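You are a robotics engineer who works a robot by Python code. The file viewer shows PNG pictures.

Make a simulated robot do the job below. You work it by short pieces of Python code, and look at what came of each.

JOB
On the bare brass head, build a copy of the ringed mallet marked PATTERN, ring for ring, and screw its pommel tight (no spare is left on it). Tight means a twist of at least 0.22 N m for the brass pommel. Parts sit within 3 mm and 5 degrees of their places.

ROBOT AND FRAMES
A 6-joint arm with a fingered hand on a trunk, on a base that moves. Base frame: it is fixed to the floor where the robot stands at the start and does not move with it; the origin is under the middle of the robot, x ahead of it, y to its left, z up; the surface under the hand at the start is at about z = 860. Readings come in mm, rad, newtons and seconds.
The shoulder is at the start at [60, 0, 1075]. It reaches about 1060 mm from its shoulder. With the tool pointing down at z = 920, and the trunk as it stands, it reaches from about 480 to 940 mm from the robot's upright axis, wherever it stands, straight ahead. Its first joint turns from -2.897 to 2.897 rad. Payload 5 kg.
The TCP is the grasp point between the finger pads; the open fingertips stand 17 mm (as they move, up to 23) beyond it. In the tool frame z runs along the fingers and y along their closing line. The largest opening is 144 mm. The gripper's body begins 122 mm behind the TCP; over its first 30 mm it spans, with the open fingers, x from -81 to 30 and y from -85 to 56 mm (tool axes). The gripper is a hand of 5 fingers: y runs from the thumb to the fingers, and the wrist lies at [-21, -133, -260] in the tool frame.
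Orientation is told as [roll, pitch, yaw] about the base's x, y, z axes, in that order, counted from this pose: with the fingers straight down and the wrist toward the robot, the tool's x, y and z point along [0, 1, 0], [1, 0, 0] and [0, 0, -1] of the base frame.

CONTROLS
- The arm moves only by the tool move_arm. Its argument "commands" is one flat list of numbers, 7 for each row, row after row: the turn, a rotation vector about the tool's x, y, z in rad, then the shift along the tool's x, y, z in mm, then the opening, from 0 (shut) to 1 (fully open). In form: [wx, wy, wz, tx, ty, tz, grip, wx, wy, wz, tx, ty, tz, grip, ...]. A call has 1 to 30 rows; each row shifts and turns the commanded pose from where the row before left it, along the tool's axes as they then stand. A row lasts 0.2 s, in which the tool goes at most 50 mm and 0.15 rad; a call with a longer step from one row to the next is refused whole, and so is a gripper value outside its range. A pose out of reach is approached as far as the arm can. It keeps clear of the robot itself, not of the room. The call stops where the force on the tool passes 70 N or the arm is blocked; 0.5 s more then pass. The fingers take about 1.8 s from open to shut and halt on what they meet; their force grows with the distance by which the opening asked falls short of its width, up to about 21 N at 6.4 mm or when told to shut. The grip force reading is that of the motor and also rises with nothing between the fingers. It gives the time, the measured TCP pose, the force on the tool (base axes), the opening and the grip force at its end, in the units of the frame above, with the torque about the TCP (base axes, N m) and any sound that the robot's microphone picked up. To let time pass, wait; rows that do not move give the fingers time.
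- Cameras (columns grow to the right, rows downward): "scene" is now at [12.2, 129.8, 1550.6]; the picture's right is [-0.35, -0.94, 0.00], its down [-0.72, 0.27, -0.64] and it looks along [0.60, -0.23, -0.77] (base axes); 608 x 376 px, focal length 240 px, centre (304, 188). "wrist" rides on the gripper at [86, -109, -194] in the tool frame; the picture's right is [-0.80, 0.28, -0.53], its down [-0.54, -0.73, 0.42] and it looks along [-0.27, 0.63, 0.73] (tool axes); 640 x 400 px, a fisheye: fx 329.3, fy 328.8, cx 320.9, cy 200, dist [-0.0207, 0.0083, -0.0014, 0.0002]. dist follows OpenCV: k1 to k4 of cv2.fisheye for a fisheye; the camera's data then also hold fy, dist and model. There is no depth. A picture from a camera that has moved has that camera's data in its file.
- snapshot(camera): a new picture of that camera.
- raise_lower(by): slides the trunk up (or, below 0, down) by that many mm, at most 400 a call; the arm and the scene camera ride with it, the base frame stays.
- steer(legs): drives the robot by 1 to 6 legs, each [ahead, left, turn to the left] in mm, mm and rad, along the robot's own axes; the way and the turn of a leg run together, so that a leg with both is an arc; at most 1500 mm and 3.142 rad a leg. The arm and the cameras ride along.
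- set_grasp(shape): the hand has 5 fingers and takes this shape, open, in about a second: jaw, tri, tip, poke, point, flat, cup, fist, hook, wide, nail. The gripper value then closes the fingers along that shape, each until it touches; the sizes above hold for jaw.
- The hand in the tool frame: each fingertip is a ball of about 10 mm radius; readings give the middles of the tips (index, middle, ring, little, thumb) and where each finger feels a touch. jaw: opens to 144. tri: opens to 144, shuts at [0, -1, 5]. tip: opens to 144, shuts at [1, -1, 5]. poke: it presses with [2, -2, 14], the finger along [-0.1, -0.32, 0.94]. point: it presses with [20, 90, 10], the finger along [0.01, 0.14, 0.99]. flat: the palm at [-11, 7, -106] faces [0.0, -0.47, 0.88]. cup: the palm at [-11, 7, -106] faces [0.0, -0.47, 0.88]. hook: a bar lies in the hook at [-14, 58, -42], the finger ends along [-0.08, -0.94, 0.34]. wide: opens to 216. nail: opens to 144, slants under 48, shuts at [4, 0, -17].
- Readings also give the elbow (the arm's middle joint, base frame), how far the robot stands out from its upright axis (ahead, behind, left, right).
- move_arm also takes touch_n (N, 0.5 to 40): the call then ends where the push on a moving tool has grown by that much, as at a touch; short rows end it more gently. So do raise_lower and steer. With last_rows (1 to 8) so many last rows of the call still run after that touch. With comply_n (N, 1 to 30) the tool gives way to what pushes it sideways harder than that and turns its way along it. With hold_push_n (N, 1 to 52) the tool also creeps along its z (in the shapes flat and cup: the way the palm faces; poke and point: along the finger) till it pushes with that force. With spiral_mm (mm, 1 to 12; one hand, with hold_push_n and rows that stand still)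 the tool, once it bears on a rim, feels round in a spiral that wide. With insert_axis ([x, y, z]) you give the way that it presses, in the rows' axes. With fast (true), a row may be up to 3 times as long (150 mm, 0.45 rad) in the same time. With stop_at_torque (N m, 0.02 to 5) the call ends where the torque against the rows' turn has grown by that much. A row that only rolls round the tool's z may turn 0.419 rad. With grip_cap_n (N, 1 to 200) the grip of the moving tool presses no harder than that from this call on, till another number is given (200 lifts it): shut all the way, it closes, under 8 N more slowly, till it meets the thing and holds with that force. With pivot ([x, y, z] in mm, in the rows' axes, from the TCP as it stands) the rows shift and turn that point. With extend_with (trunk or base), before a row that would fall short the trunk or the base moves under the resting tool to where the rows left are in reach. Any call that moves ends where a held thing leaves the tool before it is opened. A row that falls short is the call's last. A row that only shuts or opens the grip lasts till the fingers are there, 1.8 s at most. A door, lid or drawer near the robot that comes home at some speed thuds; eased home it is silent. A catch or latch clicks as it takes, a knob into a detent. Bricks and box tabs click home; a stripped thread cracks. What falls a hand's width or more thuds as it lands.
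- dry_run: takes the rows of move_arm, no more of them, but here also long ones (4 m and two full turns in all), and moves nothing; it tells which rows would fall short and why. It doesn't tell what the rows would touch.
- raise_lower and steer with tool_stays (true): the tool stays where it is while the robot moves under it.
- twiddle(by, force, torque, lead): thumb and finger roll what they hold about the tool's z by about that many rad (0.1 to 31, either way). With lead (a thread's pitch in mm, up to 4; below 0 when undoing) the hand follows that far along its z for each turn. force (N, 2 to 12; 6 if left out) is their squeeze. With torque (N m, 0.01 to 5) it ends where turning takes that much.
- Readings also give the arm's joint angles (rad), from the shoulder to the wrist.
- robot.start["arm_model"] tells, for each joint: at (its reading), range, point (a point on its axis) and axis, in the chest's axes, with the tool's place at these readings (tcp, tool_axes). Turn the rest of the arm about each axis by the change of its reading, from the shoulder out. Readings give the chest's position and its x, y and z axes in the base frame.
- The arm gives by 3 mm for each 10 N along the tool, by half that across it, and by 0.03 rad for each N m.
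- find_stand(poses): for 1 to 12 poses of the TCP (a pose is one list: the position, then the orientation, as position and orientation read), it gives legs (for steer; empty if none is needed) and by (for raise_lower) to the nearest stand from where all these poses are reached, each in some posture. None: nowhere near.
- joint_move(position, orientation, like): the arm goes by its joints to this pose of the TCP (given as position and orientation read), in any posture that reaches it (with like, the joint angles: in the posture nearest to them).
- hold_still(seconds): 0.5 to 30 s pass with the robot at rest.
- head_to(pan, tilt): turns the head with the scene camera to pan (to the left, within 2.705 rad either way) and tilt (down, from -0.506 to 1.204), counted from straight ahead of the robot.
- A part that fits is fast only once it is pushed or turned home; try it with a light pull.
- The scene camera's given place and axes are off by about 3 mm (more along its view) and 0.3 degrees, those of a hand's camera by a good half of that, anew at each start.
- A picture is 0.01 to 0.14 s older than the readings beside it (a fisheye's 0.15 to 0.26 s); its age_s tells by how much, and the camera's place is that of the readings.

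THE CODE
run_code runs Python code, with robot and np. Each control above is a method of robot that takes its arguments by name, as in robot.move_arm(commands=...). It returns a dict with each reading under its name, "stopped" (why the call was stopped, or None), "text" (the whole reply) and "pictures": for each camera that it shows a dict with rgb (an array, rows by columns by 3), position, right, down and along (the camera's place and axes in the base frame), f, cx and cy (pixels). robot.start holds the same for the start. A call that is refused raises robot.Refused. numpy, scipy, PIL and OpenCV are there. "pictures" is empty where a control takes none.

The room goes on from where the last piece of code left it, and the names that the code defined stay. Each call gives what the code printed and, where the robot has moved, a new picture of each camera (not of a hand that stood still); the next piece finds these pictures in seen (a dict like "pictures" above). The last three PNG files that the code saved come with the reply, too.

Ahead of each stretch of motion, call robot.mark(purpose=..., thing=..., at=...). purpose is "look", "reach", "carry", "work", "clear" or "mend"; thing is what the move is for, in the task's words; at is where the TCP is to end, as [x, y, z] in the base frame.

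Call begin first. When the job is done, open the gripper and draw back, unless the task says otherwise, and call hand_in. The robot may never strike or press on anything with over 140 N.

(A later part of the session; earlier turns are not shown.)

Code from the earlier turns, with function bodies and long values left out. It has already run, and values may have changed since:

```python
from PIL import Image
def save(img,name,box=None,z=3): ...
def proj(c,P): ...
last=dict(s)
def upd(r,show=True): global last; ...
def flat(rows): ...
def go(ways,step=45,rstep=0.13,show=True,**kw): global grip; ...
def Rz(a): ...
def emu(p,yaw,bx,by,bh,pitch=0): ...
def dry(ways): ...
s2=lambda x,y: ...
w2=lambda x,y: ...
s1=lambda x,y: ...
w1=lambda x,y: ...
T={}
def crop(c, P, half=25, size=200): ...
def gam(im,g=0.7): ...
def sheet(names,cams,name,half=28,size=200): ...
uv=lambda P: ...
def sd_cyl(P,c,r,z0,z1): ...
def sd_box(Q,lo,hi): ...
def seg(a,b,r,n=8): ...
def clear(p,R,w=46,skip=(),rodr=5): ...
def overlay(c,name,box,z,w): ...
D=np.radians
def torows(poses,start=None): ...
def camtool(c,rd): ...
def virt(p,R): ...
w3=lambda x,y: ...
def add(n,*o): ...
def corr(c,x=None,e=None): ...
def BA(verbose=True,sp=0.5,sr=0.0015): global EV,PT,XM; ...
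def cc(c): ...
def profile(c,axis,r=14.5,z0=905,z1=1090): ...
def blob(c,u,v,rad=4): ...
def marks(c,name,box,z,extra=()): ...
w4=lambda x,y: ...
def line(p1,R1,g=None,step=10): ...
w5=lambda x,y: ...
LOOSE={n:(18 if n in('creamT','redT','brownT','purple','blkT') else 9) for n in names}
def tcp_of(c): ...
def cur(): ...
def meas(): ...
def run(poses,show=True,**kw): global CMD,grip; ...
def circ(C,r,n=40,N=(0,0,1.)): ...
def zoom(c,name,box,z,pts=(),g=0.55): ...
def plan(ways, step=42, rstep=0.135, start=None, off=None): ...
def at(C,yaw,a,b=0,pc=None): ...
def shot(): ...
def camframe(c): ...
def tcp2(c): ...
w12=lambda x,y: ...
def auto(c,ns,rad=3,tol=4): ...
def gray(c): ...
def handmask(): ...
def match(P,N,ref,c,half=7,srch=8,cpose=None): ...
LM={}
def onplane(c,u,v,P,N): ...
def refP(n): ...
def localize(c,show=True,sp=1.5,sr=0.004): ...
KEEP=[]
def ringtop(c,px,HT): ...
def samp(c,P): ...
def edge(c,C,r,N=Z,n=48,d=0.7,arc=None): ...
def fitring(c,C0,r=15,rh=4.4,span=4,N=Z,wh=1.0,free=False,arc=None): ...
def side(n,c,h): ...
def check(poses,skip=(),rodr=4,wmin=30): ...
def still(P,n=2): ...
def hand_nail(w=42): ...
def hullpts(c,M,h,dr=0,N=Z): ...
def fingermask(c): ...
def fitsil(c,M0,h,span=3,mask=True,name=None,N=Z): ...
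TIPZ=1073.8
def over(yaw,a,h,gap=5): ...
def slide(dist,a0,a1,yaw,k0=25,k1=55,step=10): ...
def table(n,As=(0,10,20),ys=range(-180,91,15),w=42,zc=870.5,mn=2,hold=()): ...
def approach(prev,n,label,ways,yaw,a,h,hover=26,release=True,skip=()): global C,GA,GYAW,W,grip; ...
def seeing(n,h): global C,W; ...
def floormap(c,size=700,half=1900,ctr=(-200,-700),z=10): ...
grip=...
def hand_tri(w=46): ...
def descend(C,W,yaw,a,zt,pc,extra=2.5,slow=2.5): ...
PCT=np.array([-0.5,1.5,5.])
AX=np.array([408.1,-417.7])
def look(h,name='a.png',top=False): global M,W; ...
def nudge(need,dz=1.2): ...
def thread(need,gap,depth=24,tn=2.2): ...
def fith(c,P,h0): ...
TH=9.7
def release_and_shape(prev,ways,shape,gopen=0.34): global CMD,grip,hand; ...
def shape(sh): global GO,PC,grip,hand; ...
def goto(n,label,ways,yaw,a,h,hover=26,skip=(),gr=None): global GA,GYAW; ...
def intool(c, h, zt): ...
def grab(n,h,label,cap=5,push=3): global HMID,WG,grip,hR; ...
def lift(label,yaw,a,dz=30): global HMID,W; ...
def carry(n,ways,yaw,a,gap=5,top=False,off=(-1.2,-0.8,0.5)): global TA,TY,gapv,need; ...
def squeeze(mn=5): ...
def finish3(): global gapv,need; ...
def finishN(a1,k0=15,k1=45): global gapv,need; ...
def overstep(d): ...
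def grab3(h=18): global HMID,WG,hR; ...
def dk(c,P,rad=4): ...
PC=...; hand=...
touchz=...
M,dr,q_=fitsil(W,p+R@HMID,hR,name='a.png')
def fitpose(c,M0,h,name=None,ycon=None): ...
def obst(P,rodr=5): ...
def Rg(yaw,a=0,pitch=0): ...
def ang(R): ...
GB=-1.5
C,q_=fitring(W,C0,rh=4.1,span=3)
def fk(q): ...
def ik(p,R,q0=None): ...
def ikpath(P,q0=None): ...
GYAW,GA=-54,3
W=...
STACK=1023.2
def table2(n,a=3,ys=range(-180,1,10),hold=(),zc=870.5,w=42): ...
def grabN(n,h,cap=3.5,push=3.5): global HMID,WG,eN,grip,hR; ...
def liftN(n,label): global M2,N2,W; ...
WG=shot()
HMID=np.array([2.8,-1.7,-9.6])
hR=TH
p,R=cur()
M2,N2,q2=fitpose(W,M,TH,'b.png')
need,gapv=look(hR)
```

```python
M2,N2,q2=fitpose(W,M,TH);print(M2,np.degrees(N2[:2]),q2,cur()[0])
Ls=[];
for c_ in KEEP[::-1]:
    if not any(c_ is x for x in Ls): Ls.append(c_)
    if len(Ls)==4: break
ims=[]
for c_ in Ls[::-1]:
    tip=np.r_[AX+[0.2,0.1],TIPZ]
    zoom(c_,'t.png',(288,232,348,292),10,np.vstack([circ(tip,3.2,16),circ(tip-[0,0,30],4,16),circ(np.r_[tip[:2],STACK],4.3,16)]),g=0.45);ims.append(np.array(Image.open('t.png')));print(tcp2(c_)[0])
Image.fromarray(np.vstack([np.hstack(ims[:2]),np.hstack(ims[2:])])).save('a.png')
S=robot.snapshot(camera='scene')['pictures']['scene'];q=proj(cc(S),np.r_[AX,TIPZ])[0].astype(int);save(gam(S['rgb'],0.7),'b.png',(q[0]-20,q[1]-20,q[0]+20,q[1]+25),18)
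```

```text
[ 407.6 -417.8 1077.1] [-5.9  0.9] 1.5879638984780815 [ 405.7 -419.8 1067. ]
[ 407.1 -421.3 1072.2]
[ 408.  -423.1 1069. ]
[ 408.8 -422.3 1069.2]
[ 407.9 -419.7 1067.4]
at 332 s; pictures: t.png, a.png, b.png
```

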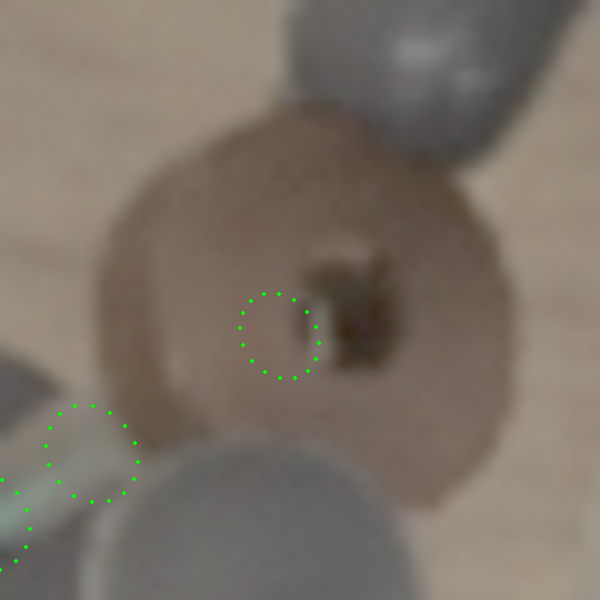

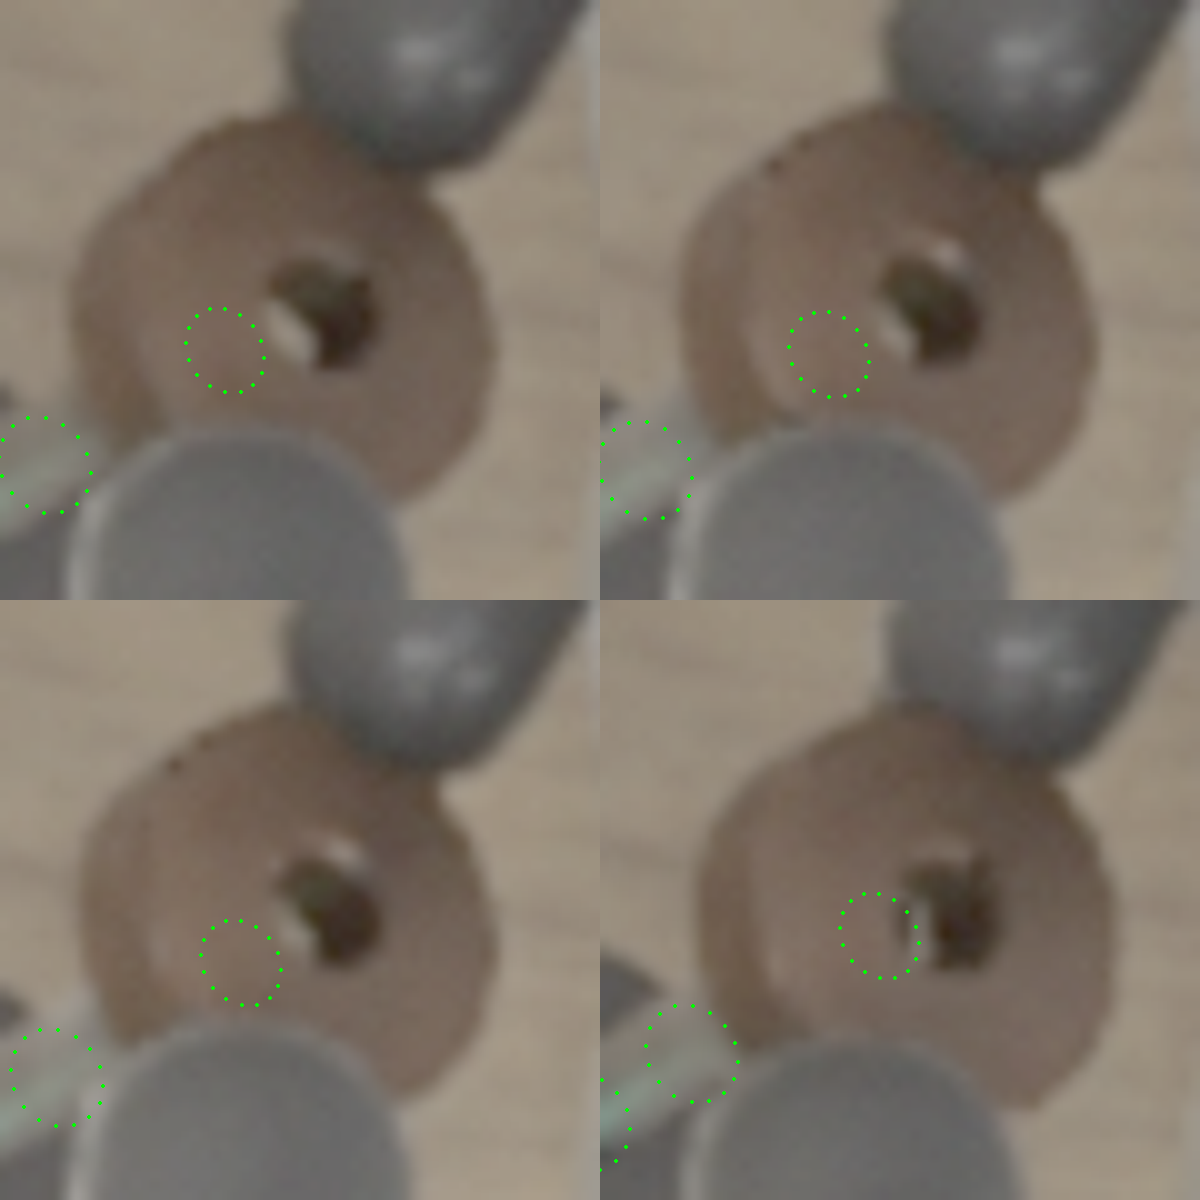

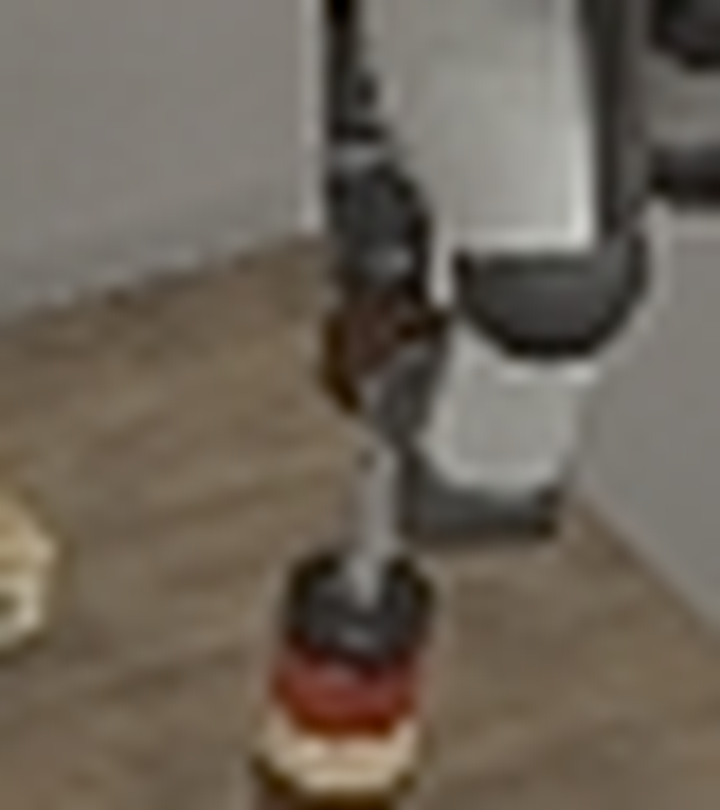

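```python
p,R=cur();q=p+[0.6,-0.2,0]
r=run([(q+[0,0,-k],R,0) for k in (-0.2,0.3,0.9,1.5,2.1,2.8,3.6,5,7.5,10,11.5,12.4,13.2,14,14.8,16,19,23)],touch_n=2.8);need,gapv=look(hR)
M2,N2,q2=fitpose(W,M,TH);print(M2,np.degrees(N2[:2]),q2,cur()[0])
```

```text
t 336.1 stop: None | pos [406.2, -421.3, 1045.2] aim [ 406.3 -420.  1044. ] ang [-41.9   3.1   0.1] F [-0.2, 0.3, 1.5] M [0.03, 0.01, -0.03] w 22.3 gf 3.9
  tips [4.1, 20.9, -14.1] [2.6, -25.2, -17.6] ['touch: [[3.2, 12.6, -15.2], -, -, -, [4.0, -15.6, -16.4]]']
sil [ 408.9 -418.4 1054.2] 0.07 1.61 | top [ 409.1 -419.1 1054.2] 3.0 | tcp [ 408.8 -420.5 1044.5] ang [-41.87, 3.08, 0.32]
need [-0.78, 0.66] gap -24.5 in hand [ 2.2 -1.2 -9.6]
[ 409.1 -418.8 1054.2] [ 0.7 -1.8] 1.5472596930174782 [ 406.3 -420.  1044. ]
at 336 s; pictures: scene, wrist, a.png
```

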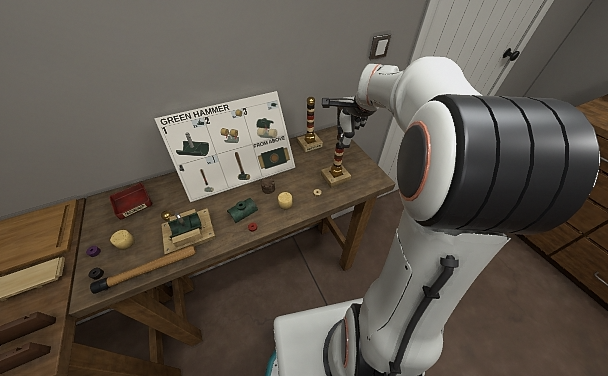

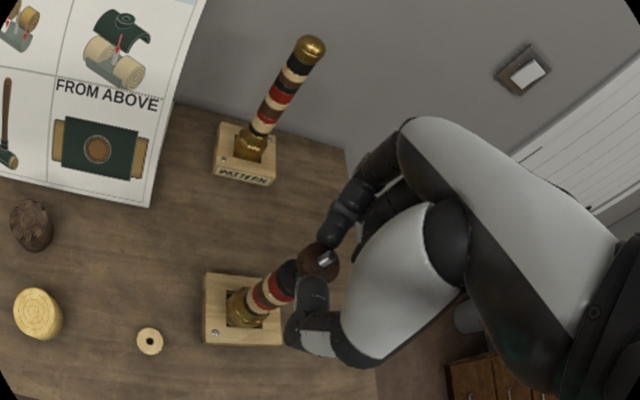

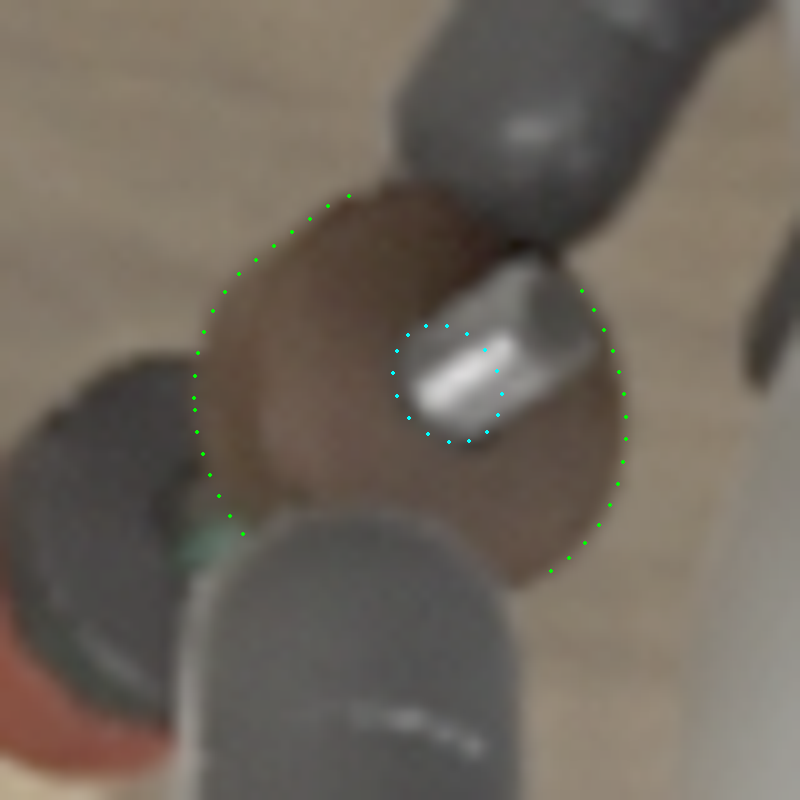

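```python
p,R=cur();dist=gapv+TIPZ-STACK+0.5;print(dist)
P=line(p+[0,0,-dist],R,0.0,step=8)
ok=check(P,skip=('stack',),wmin=24,rodr=4)
if ok:
    r=run(P,touch_n=3.5);need,gapv=look(hR,name='b.png');print('bottom',gapv+TIPZ)
    ok=abs(gapv+TIPZ-STACK)<3
if ok:
    STACK=1032.9;p,R=cur()
    ok=release_and_shape('thin brown ring',[(p[0],p[1],1066,-42,3),(p[0]-1,p[1]+6,1091,-46,3)],'nail',gopen=0.29)
if ok:
    ok=goto('creamt1','thin cream ring',[(400,-365,1092,-72,3),(398,-315,1035,-112,3),(399,-303,955,-142,3)],-150,3,TH,hover=18)
print(ok,last['joint angles'])
```

```text
26.643635516712266
4 rows 7rod 6rod 5rod 5rod | every row is in reach
t 337.6 stop: None | pos [406.9, -419.4, 1019.9] aim [ 406.3 -420.  1017.4] ang [-42.1   3.   -0.1] F [-0.2, -0.5, 0.2] M [0.02, 0.03, -0.02] w 22.3 gf 3.9
  tips [4.1, 20.9, -14.1] [2.6, -25.2, -17.6] ['touch: [[3.2, 13.3, -14.9], -, -, -, [3.8, -14.4, -15.9]]']
sil [ 408.4 -417.3 1029.7] -0.02 1.42 | top [ 408.7 -417.9 1029.7] 2.2 | tcp [ 408.1 -419.3 1020. ] ang [-41.87, 3.05, 0.3]
need [-0.26, -0.37] gap -49.0 in hand [ 2.1 -0.9 -9.6]
bottom 1024.8017776037061
4 rows 5rod 6rod 19rod 26rod | every row is in reach
t 339.3 stop: None | pos [406.8, -419.1, 1019.6] aim [ 406.3 -420.  1017.4] ang [-42.1   3.   -0.1] F [-0.7, -0.4, -0.2] M [-0.01, 0.0, 0.0] w 41.4 gf 0.0
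  tips [3.1, 30.9, -15.3] [2.2, -31.6, -17.4] ['mean force: [0.08, -0.51, 0.1]']
15 rows 26rod 26rod 27rod 30rod 29rod 27rod 27rod 30rod 33rod 41rod 48stac 53stac 63stac 36_cre 17_cre | every row is in reach
t 344.5 stop: None | pos [401.5, -301.0, 875.9] aim [ 395.7 -303.5  873. ] ang [-150.3    2.9   -0.1] F [-0.6, 0.3, -0.8] M [0.0, -0.04, -0.01] w 41.4 gf 0.0
  tips [1.4, 31.1, -15.5] [2.2, -31.6, -17.4] ['mean force: [0.12, 0.06, -0.19]']
ring [ 400.8 -306.9  868.1] 3.4 map [ 399.8 -305.1  867.4] off [-5.  -1.7 -1.6]
True [-0.209, 0.555, 0.0, 1.688, -1.031, 1.642, 2.032]
at 344 s; pictures: scene, wrist, b.png, a.png
```

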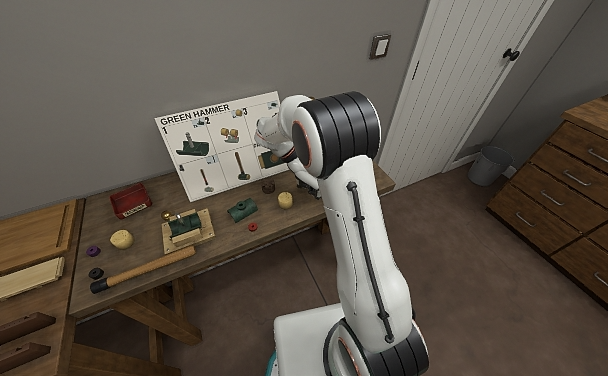

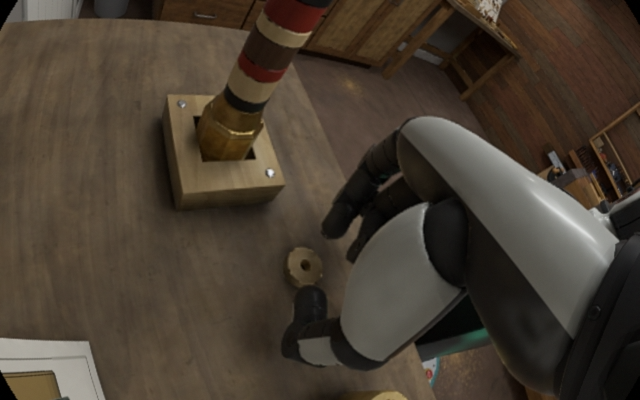

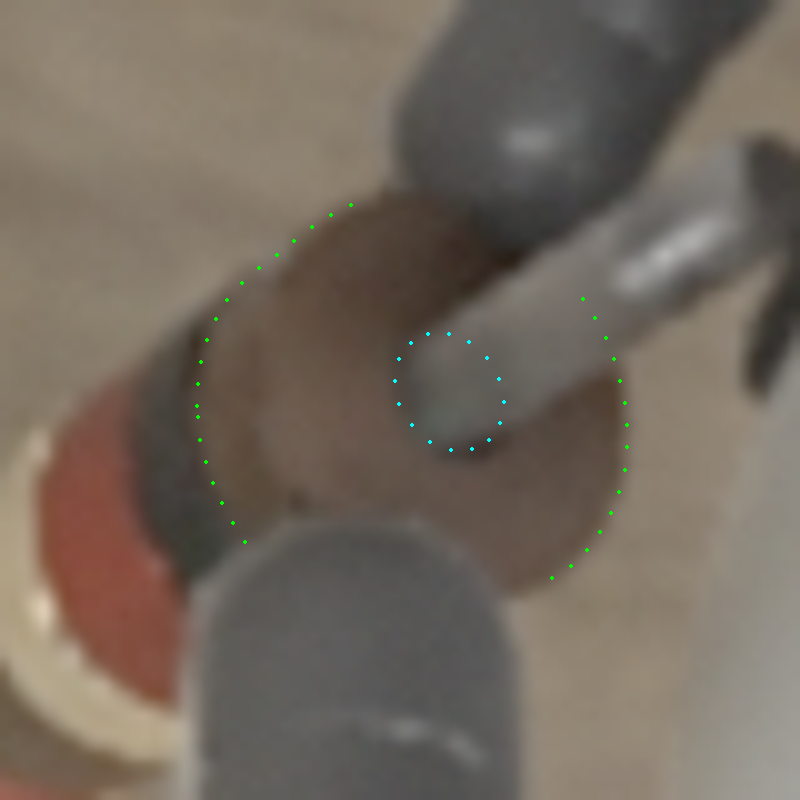

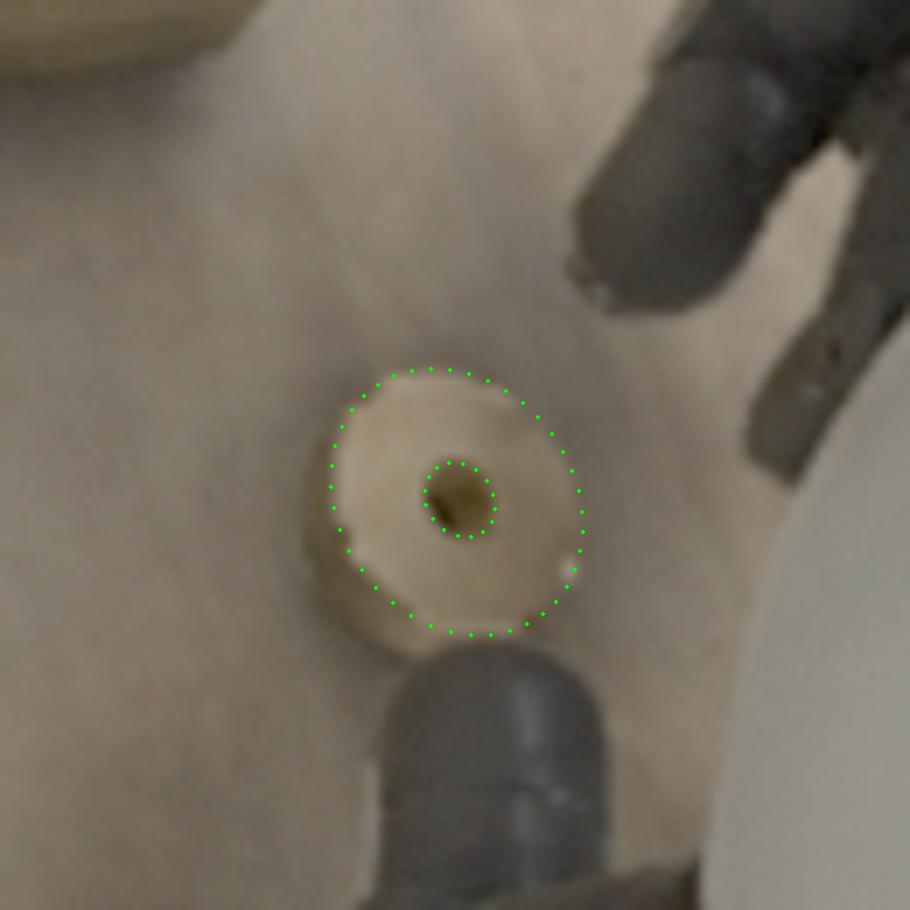

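```python
def grabN(n,h,cap=3.5,push=3.5):
    global WG,HMID,hR,grip,eN
    hR=h;zt=touchz(GA);P=descend(C,W,GYAW,GA,zt,PC,extra=5,slow=3)
    if not check(P,skip=('_'+n,),wmin=42): return False
    r=run(P,touch_n=2.5)
    if not r['stopped']: print('no touch');return False
    WG=shot();EV[id(WG)]=np.zeros(6);KEEP.append(WG);m,Ct,p,R=intool(WG,h,zt)
    e=(Ct-(p+R@PC));xh=np.array([-np.sin(D(GYAW)),np.cos(D(GYAW)),0]);yh=np.array([np.cos(D(GYAW)),np.sin(D(GYAW)),0])
    print('touch z',r['position'][2],round(p[2],1),'ring in tool',m,'ex',round(e@xh,1),'ey',round(e@yh,1))
    if p[2]>zt+2.5: return False
    p,R=cur()
    if abs(e@xh)>1.1 or abs(e@yh)>2.5:
        d=(e@xh)*xh*0.8+(e@yh)*yh*0.6;run([(p+d+[0,0,0.6],R,grip),(p+d,R,grip)],show=False);p,R=cur()
    r=run([(p,R,grip)]*3+[(p,R,0.0)]*7,grip_cap_n=cap,hold_push_n=push)
    WG=shot();EV[id(WG)]=np.zeros(6);KEEP.append(WG);HMID,Ct,p,R=intool(WG,h,zt);print('HMID',HMID,'z',p[2],'ang',ang(R))
    zoom(WG,'b.png',(265,215,365,315),8,np.vstack([circ(Ct,15),circ(Ct,4.2,16)]))
    return r['gripper_force']>2.0
C=C+[0.9,0.3,0]
ok=grabN('creamt1',TH,cap=3);print(ok)
if ok and abs(HMID[0]-3.0)<1.6 and 23.5<last['gripper_width']<28: liftN('creamt1','thin cream ring')
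```

```text
9 rows 30bloc 30bloc 30bloc 30bloc 30bloc 30bloc 30bloc 30bloc 30bloc | every row is in reach
t 346.5 stop: stopped in row 7: the force on the tool changed by as much as was asked; the commanded pose now lies on the row's line, as far along as the tool got | pos [397.2, -306.6, 855.0] aim [ 393.8 -306.8  847.4] ang [-150.3    2.9   -0.1] F [-0.4, 0.0, 0.5] M [0.01, -0.03, 0.02] w 41.2 gf 0.2
  tips [1.4, 31.1, -15.5] [2.2, -31.6, -17.4] ["stopped in row 7: the force on the tool changed by as much as was asked; the commanded pose now lies on the row's line, as far along as the tool got"]
touch z 855.0 853.0 ring in tool [ 0.1 -3.6 -9.8] ex -3.2 ey -2.1
t 350.1 stop: None | pos [396.4, -304.6, 853.7] aim [ 393.6 -304.   855. ] ang [-150.3    2.9    0.1] F [-0.9, -1.7, 3.0] M [-0.02, 0.0, 0.06] w 23.4 gf 2.8
  tips [3.8, 21.2, -15.5] [3.0, -25.1, -17.9] ['mean force: [0.23, 0.09, 3.21]', 'touch: [[4.2, 13.6, -12.7], -, -, -, [1.9, -17.5, -13.5]]']
HMID [ 2.6 -1.5 -9.6] z 853.9843878807612 ang [-150.2    3.1   -0.1]
True
at 350 s; pictures: scene, wrist, b.png
```

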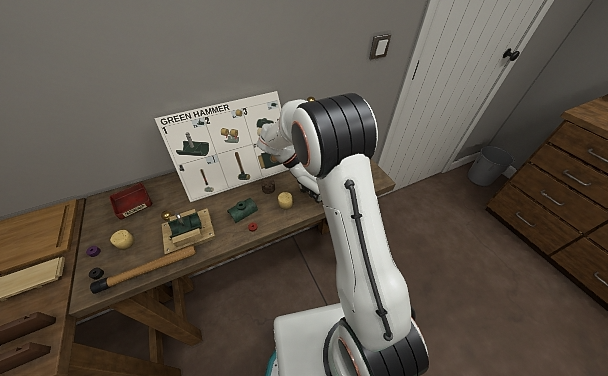

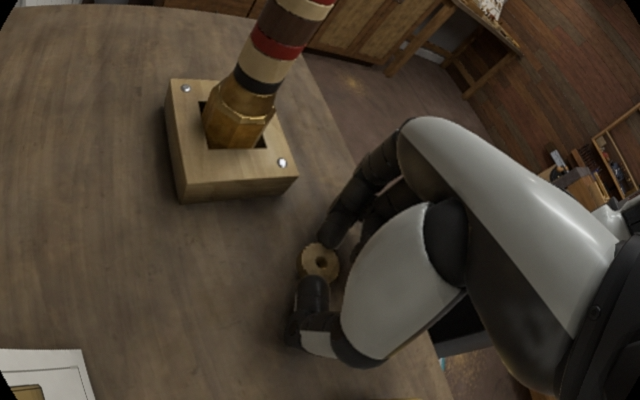

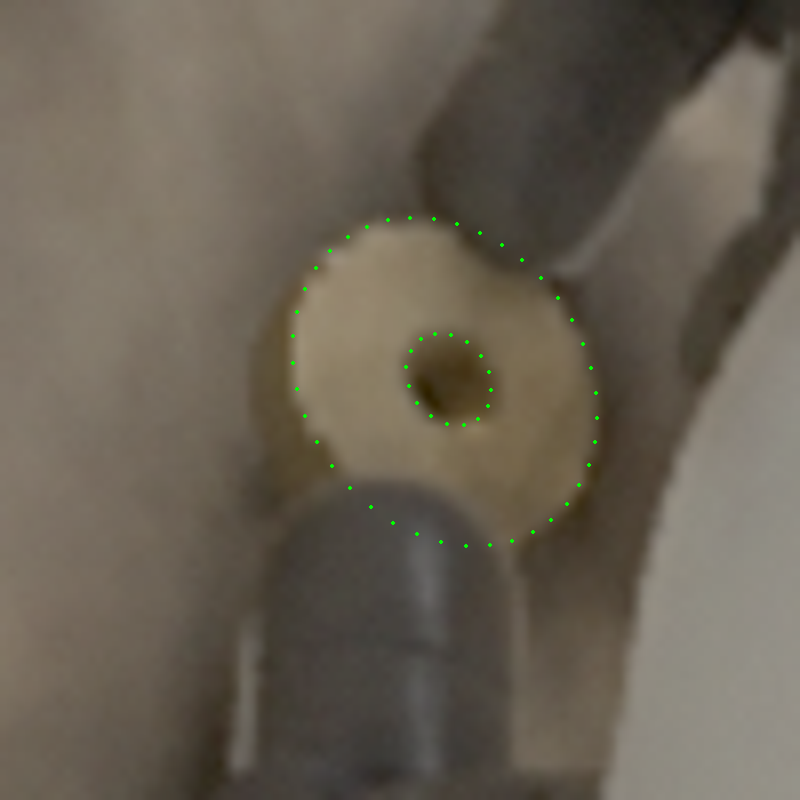

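```python
HB=HMID.copy()
liftN('creamt1','thin cream ring')
```

```text
5 rows 28bloc 28bloc 28bloc 29bloc 32bloc | every row is in reach
t 351.3 stop: None | pos [395.5, -304.1, 883.2] aim [ 396.4 -304.6  883.7] ang [-149.8    2.9   -0.1] F [0.4, -0.7, 1.1] M [-0.01, 0.01, -0.01] w 22.8 gf 3.2
  tips [3.8, 21.2, -15.5] [3.0, -25.1, -17.9] ['touch: [[2.7, 12.6, -16.1], -, -, -, [3.1, -14.6, -16.0]]']
in hand [ 2.8 -1.7 -9.6] tilt [2.8 1.4] 1.3502390225487118
at 351 s; pictures: scene, wrist, a.png
```

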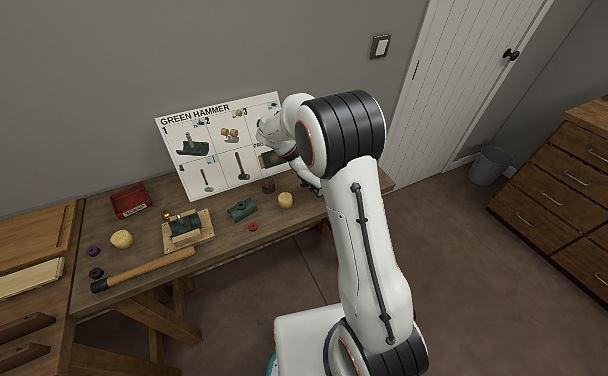

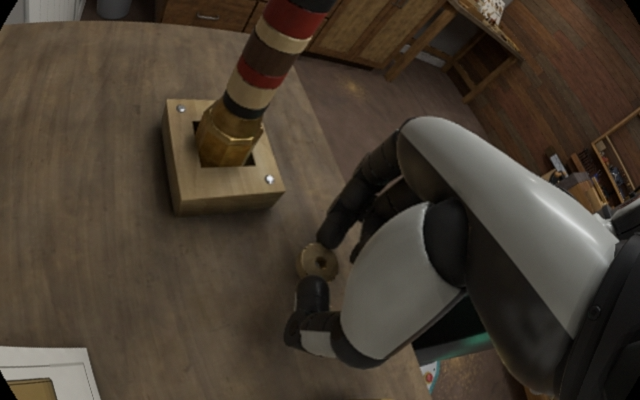

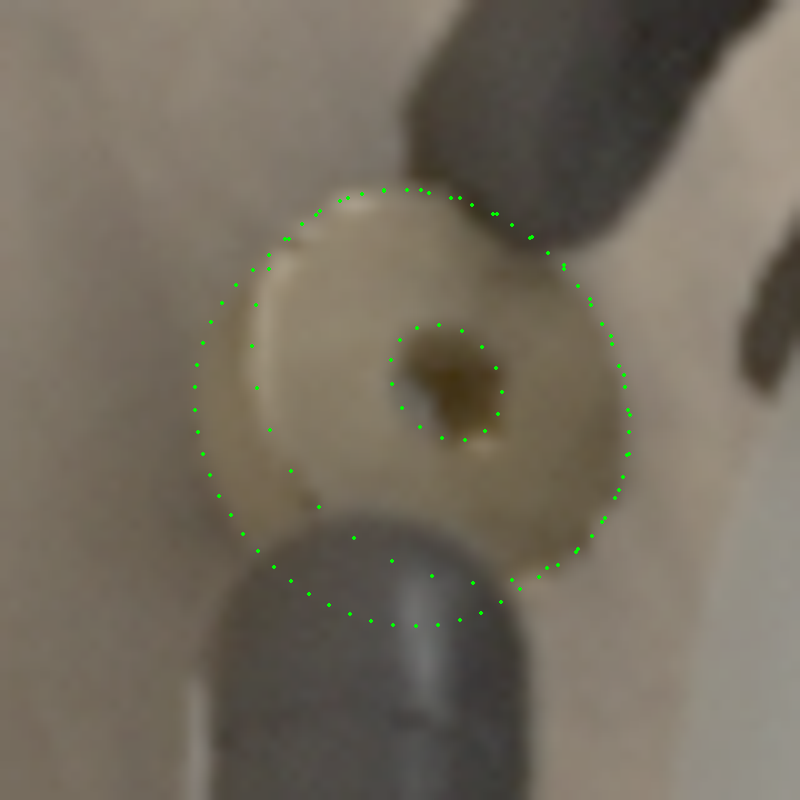

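```python
def lookN(y0=-1.3,name='a.png'):
    global need,gapv,Mt
    look(hR,name=name);p,R=tcp2(W);M2,N2,q2=fitpose(W,M,TH,'b.png');Mm=(M+M2)/2
    m=R.T@(Mm-p);d=R.T@(Mm-cc(W)['position']);t=(y0-m[1])/d[1];Mt=Mm+R@d*t
    Hb=Mt-N2*hR/2*0.5
    need=AXT-Hb[:2];gapv=Mt[2]-hR/2-TIPZ
    print('true',Mt,'slip',round(t*d[2],1),'tilt',np.degrees(N2[:2]),'NEED',need.round(2).tolist(),'gap',round(gapv,1),'cmd',cur()[0])
AXT=np.array([408.5,-418.0])
HMID=np.array([2.6,-1.4,-9.3]);hR=TH;TY,TA=-42,3
LOOSE.pop('creamt1',None);LM.pop('creamt1',None)
e=over(TY,TA,hR,4.5)+[0.4,-0.3,0];off=np.array([-1.6,0.2,1.2])
P=plan([(398,-303,950,-143,3,0,0),(399,-314,1035,-110,3,0,0),(403,-365,1094,-66,3,0,0),(e[0],e[1]+4,e[2]+15,TY-2,3,0,0),(e[0],e[1],e[2]+5,TY,3,0,0)],step=40,off=off)
P.append((e+off,P[-1][1],0.0))
if check(P,wmin=23):
    r=run(still(P,2));lookN()
```

```text
17 rows 41bloc 65stac 56stac 50stac 47rod 38rod 34rod 33rod 35rod 35rod 36rod 37rod 32rod 27rod 25rod 18rod 15rod | every row is in reach
t 355.2 stop: None | pos [407.0, -422.2, 1073.8] aim [ 406.7 -420.5 1075. ] ang [-42.    2.8  -0.1] F [-0.5, 0.2, 0.2] M [0.02, -0.03, -0.01] w 22.7 gf 2.7
  tips [3.8, 21.2, -15.5] [3.0, -25.1, -17.9] ['mean force: [-0.14, -0.44, 0.02]', 'touch: [[2.9, 11.8, -14.8], -, -, -, [3.3, -16.3, -15.9]]']
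sil [ 407.2 -419.  1082.8] 0.37 1.06 | top [ 407.3 -419.  1082.8] 3.1 | tcp [ 407.8 -422.2 1073.5] ang [-41.63, 2.78, 0.21]
need [0.95, 1.31] gap 4.2 in hand [ 2.4 -2.4 -9.3]
true [ 407.6 -420.3 1081.2] slip 1.6 tilt [-1.5  2.8] NEED [0.87, 2.38] gap 2.5 cmd [ 406.7 -420.5 1075. ]
at 355 s; pictures: scene, wrist, a.png, b.png
```

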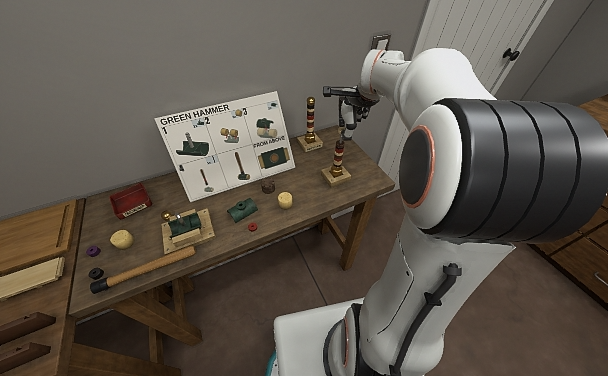

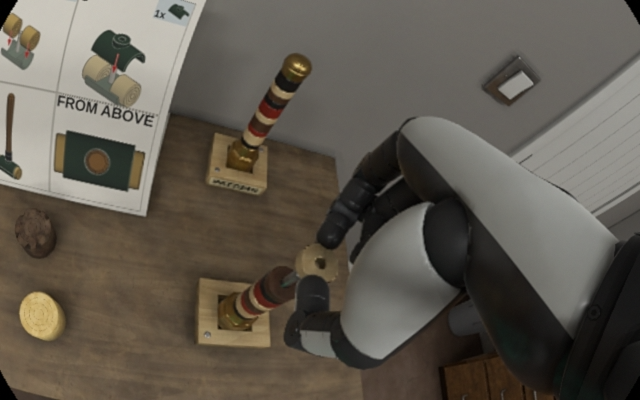

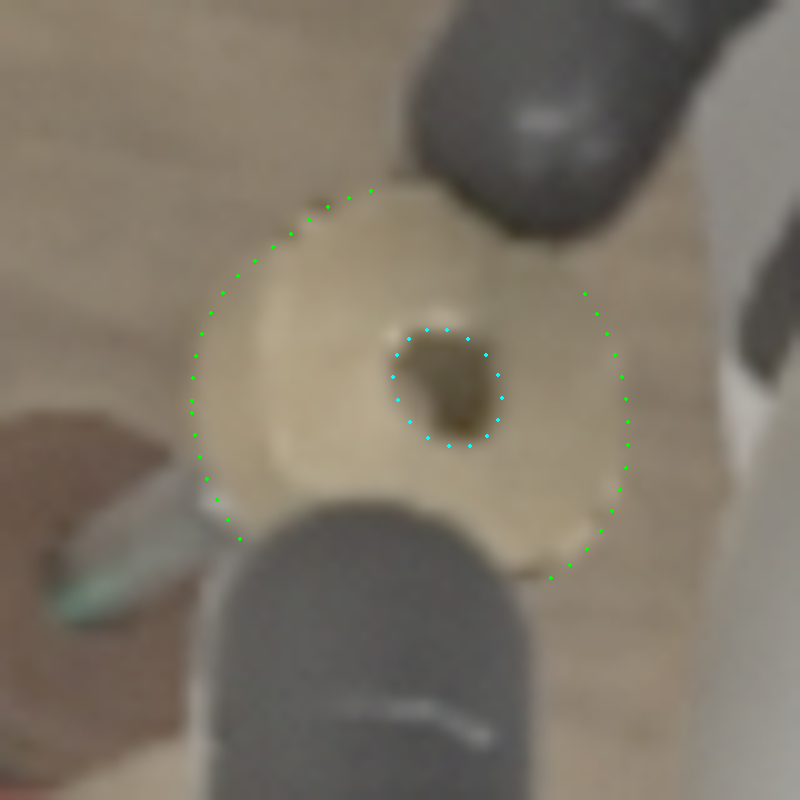

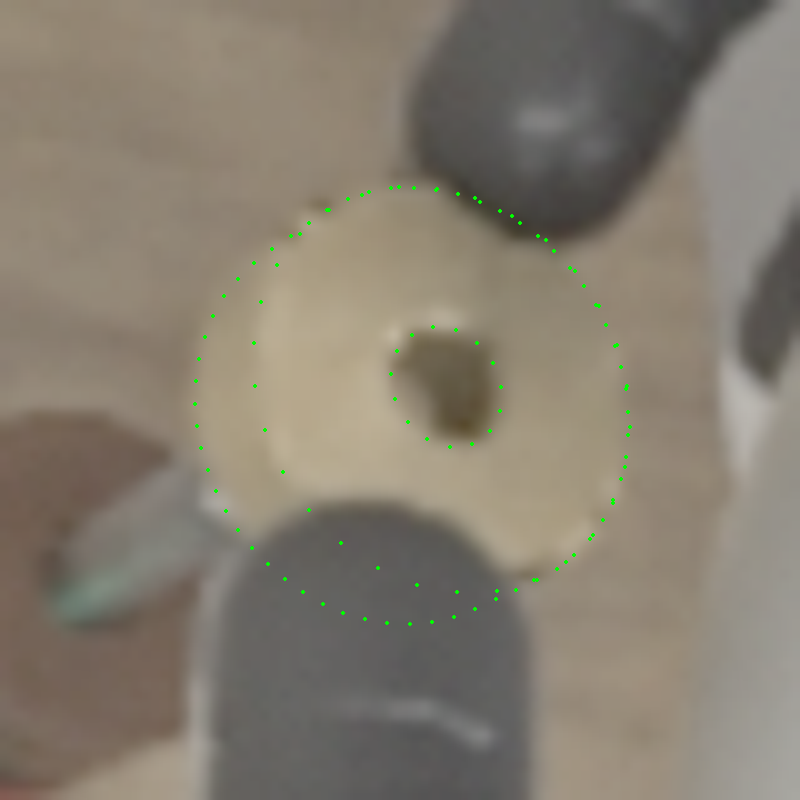

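```python
nudge([0.8,1.7],dz=1.0);lookN(-1.5)
if np.linalg.norm(need)<1.0:
    r=thread(need*0.8,max(gapv,1.2),tn=2.6);lookN(-1.5)
```

```text
sil [ 408.1 -416.5 1082.2] 0.34 1.09 | top [ 408.1 -416.3 1082.2] 3.0 | tcp [ 408.7 -419.6 1072.9] ang [-41.83, 2.84, 0.05]
need [0.03, -1.2] gap 3.6 in hand [ 2.3 -2.3 -9.3]
true [ 408.4 -417.3 1081.1] slip 1.1 tilt [-1.8  3.1] NEED [0.04, -0.53] gap 2.5 cmd [ 407.5 -418.8 1074. ]
t 361.0 stop: None | pos [409.0, -417.6, 1046.6] aim [ 407.5 -419.2 1047.5] ang [-41.9   2.9  -0.1] F [-0.8, -0.3, 0.3] M [0.04, 0.02, -0.01] w 22.7 gf 2.4
  tips [4.1, 19.8, -15.8] [3.0, -25.1, -17.9] ['touch: [[3.2, 12.9, -15.9], -, -, -, [3.0, -15.3, -17.1]]']
sil [ 409.2 -417.7 1056.4] 0.31 1.34 | top [ 409.8 -417.4 1056.4] 2.5 | tcp [ 409.5 -419.1 1047. ] ang [-41.82, 2.89, 0.13]
need [-1.08, 0.0] gap -22.3 in hand [ 1.3 -0.9 -9.4]
true [ 409.3 -416.7 1057.7] slip -1.3 tilt [1.9 2.2] NEED [-0.73, -1.24] gap -20.9 cmd [ 407.5 -419.2 1047.5]
at 361 s; pictures: scene, wrist, a.png, b.png
```

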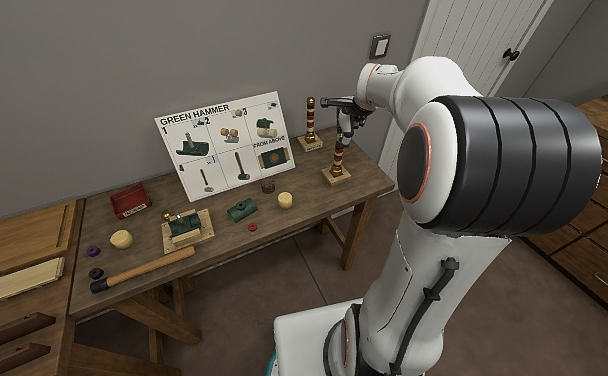

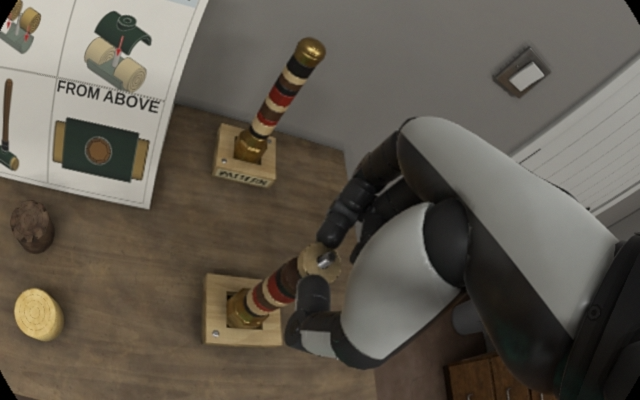

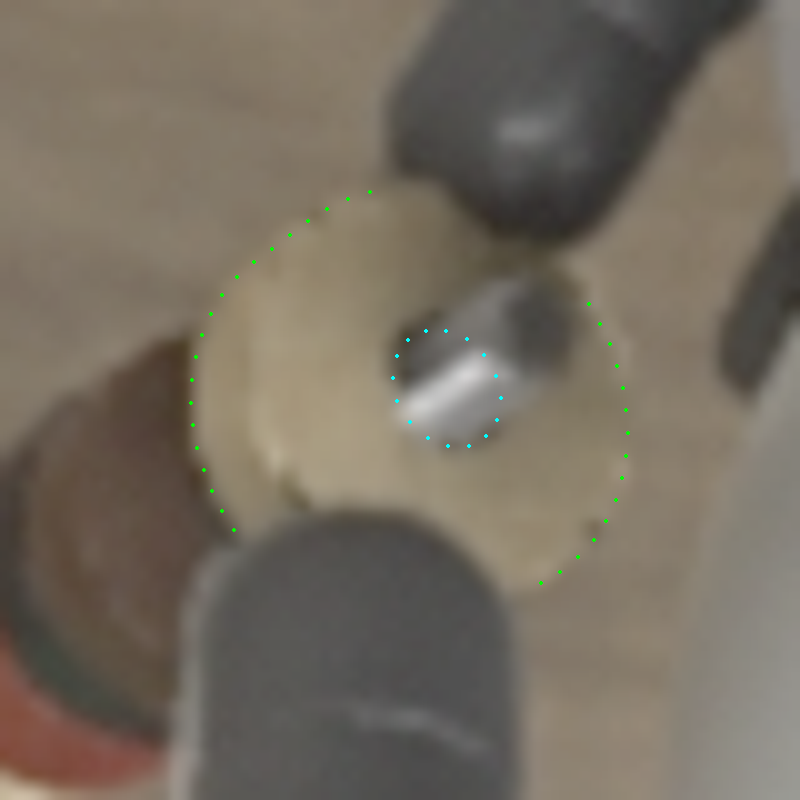

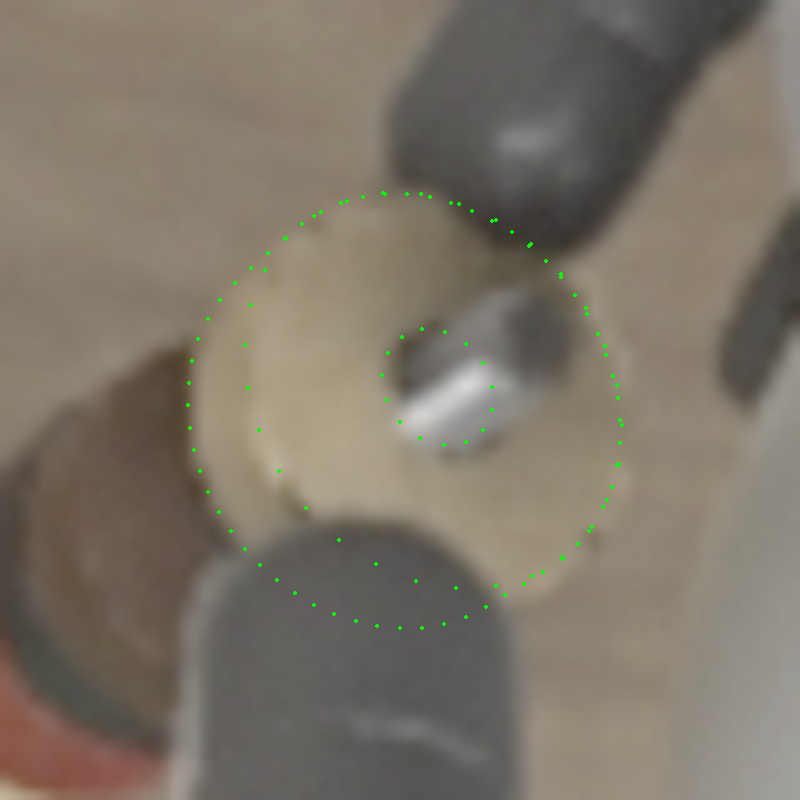

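```python
p,R=cur();dist=gapv+TIPZ-STACK+0.3;print(dist)
P=line(p+[-0.3,-0.3,-dist],R,0.0,step=7)
if check(P,skip=('stack',),wmin=24,rodr=4):
    r=run(P,touch_n=3.5);lookN(-1.5,name='a.png');print('bottom',gapv+TIPZ)
STACK=1042.6
hand0,PC0,GB0=hand,PC,GB
hand,PC,GB=hand_tri,PCT,0.
S=robot.snapshot(camera='scene')['pictures']['scene']
save(gam(S['rgb'],0.7),'b.png',(60,220,200,320),8)
print(uv(T['blkT']),uv(T['purple']))
for y in range(-120,121,15):
    p=at([*T['blkT'][:2],871],y,0);p[2]=876.5;c,k=clear(p,Rg(D(y),0),49,skip=('_blkT',),rodr=4)
    P=plan([(450,-100,1100,(y-42)/2,0,0,0.3),(p[0],p[1],1000,y,0,0,0.3),(*p,y,0,0,0.3)],step=48,rstep=0.145);q=ikpath(P)
    print(y,c,k,np.round(q[-1],2).tolist(),'min|q6|',np.abs(q[:,5]).min().round(2),robot.dry_run(commands=flat(torows(P)[:30]))['text'].split('\n')[0][:90],len(P))
hand,PC,GB=hand0,PC0,GB0
```

```text
20.25498229357054
3 rows 8rod 6rod 5rod | every row is in reach
t 362.3 stop: None | pos [408.5, -420.0, 1026.6] aim [ 407.2 -419.5 1027.3] ang [-41.9   2.9   0. ] F [1.1, -0.1, 0.1] M [-0.02, -0.03, -0.03] w 22.5 gf 3.1
  tips [4.1, 19.8, -15.8] [3.4, -23.9, -19.1] ['touch: [[-1.2, 12.8, -9.1], -, -, -, [-1.1, -14.6, -11.0]]']
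sil [ 409.4 -417.8 1036.7] -0.55 1.29 | top [ 408.5 -418.  1036.7] 2.2 | tcp [ 409.  -419.8 1027.3] ang [-41.76, 2.97, 0.23]
need [-1.31, 0.1] gap -42.0 in hand [ 2.3 -0.8 -9.3]
true [ 409.  -417.2 1037.6] slip -0.9 tilt [-4.6 -6. ] NEED [-0.73, -1.08] gap -41.1 cmd [ 407.2 -419.5 1027.3]
bottom 1032.7234776526338
[475.9 558.1 876. ] [560.9 572.9 874. ]
-120 -3 handle [-1.2, 1.36, 0.0, 0.21, -1.25, 2.45, 1.7] min|q6| 0.56 would fall short: row 15, 16, 17, 18 (row 15: joint 5 at its end (1 is at the shoulder); s 22
-105 8 handle [-1.23, 1.37, 0.0, 0.21, -1.33, 2.39, 1.5] min|q6| 0.56 would fall short: row 16, 17, 18, 19 (row 16: joint 5 at its end (1 is at the shoulder); s 22
-90 18 handle [-1.26, 1.38, 0.0, 0.21, -1.37, 2.31, 1.33] min|q6| 0.56 would fall short: row 17, 18, 19 (row 17: joint 5 at its end (1 is at the shoulder); short 22
-75 13 y1 [-1.27, 1.38, 0.0, 0.21, -1.38, 2.21, 1.17] min|q6| 0.56 would fall short: row 18, 19 (row 18: the arm is stretched; short by 29.0 mm and 0.017 rad 22
-60 11 handle [-1.28, 1.18, 0.0, 0.57, -1.23, 1.86, 1.24] min|q6| 0.57 every row is in reach 22
-45 3 handle [-1.27, 0.99, 0.0, 0.92, -1.12, 1.49, 1.29] min|q6| 0.57 every row is in reach 22
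-30 -6 handle [-1.25, 0.87, 0.0, 1.14, -1.05, 1.19, 1.25] min|q6| 0.57 every row is in reach 22
-15 -15 handle [-1.22, 0.78, 0.0, 1.29, -0.98, 0.92, 1.14] min|q6| 0.58 every row is in reach 22
0 -18 handle [-1.18, 0.72, 0.0, 1.39, -0.86, 0.68, 0.93] min|q6| 0.58 every row is in reach 22
15 -15 handle [-1.12, 0.7, 0.0, 1.44, -0.57, 0.49, 0.53] min|q6| 0.49 every row is in reach 22
30 -9 handle [-1.07, 0.7, 0.0, 1.44, -0.07, 0.42, -0.15] min|q6| 0.42 every row is in reach 22
45 -1 handle [-1.01, 0.73, 0.0, 1.38, 0.33, 0.53, -0.83] min|q6| 0.53 every row is in reach 22
60 9 handle [-0.97, 0.79, 0.0, 1.28, 0.46, 0.74, -1.28] min|q6| 0.61 every row is in reach 22
75 20 handle [-0.94, 0.88, 0.0, 1.12, 0.43, 1.0, -1.59] min|q6| 0.62 every row is in reach 22
90 15 handle [-0.92, 1.0, 0.0, 0.9, 0.33, 1.29, -1.85] min|q6| 0.62 every row is in reach 23
105 8 handle [-0.92, 1.21, 0.0, 0.53, 0.16, 1.66, -2.1] min|q6| 0.62 would fall short: row 21 (row 21: the arm is stretched; short by 11.0 mm and 0.017 rad; an 24
120 -1 handle [-0.92, 1.38, 0.0, 0.21, 0.0, 1.95, -2.36] min|q6| 0.62 would fall short: row 21, 22 (row 21: the arm is stretched; short by 31.0 mm and 0.07 rad; 25
at 362 s; pictures: scene, wrist, a.png, b.png
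```

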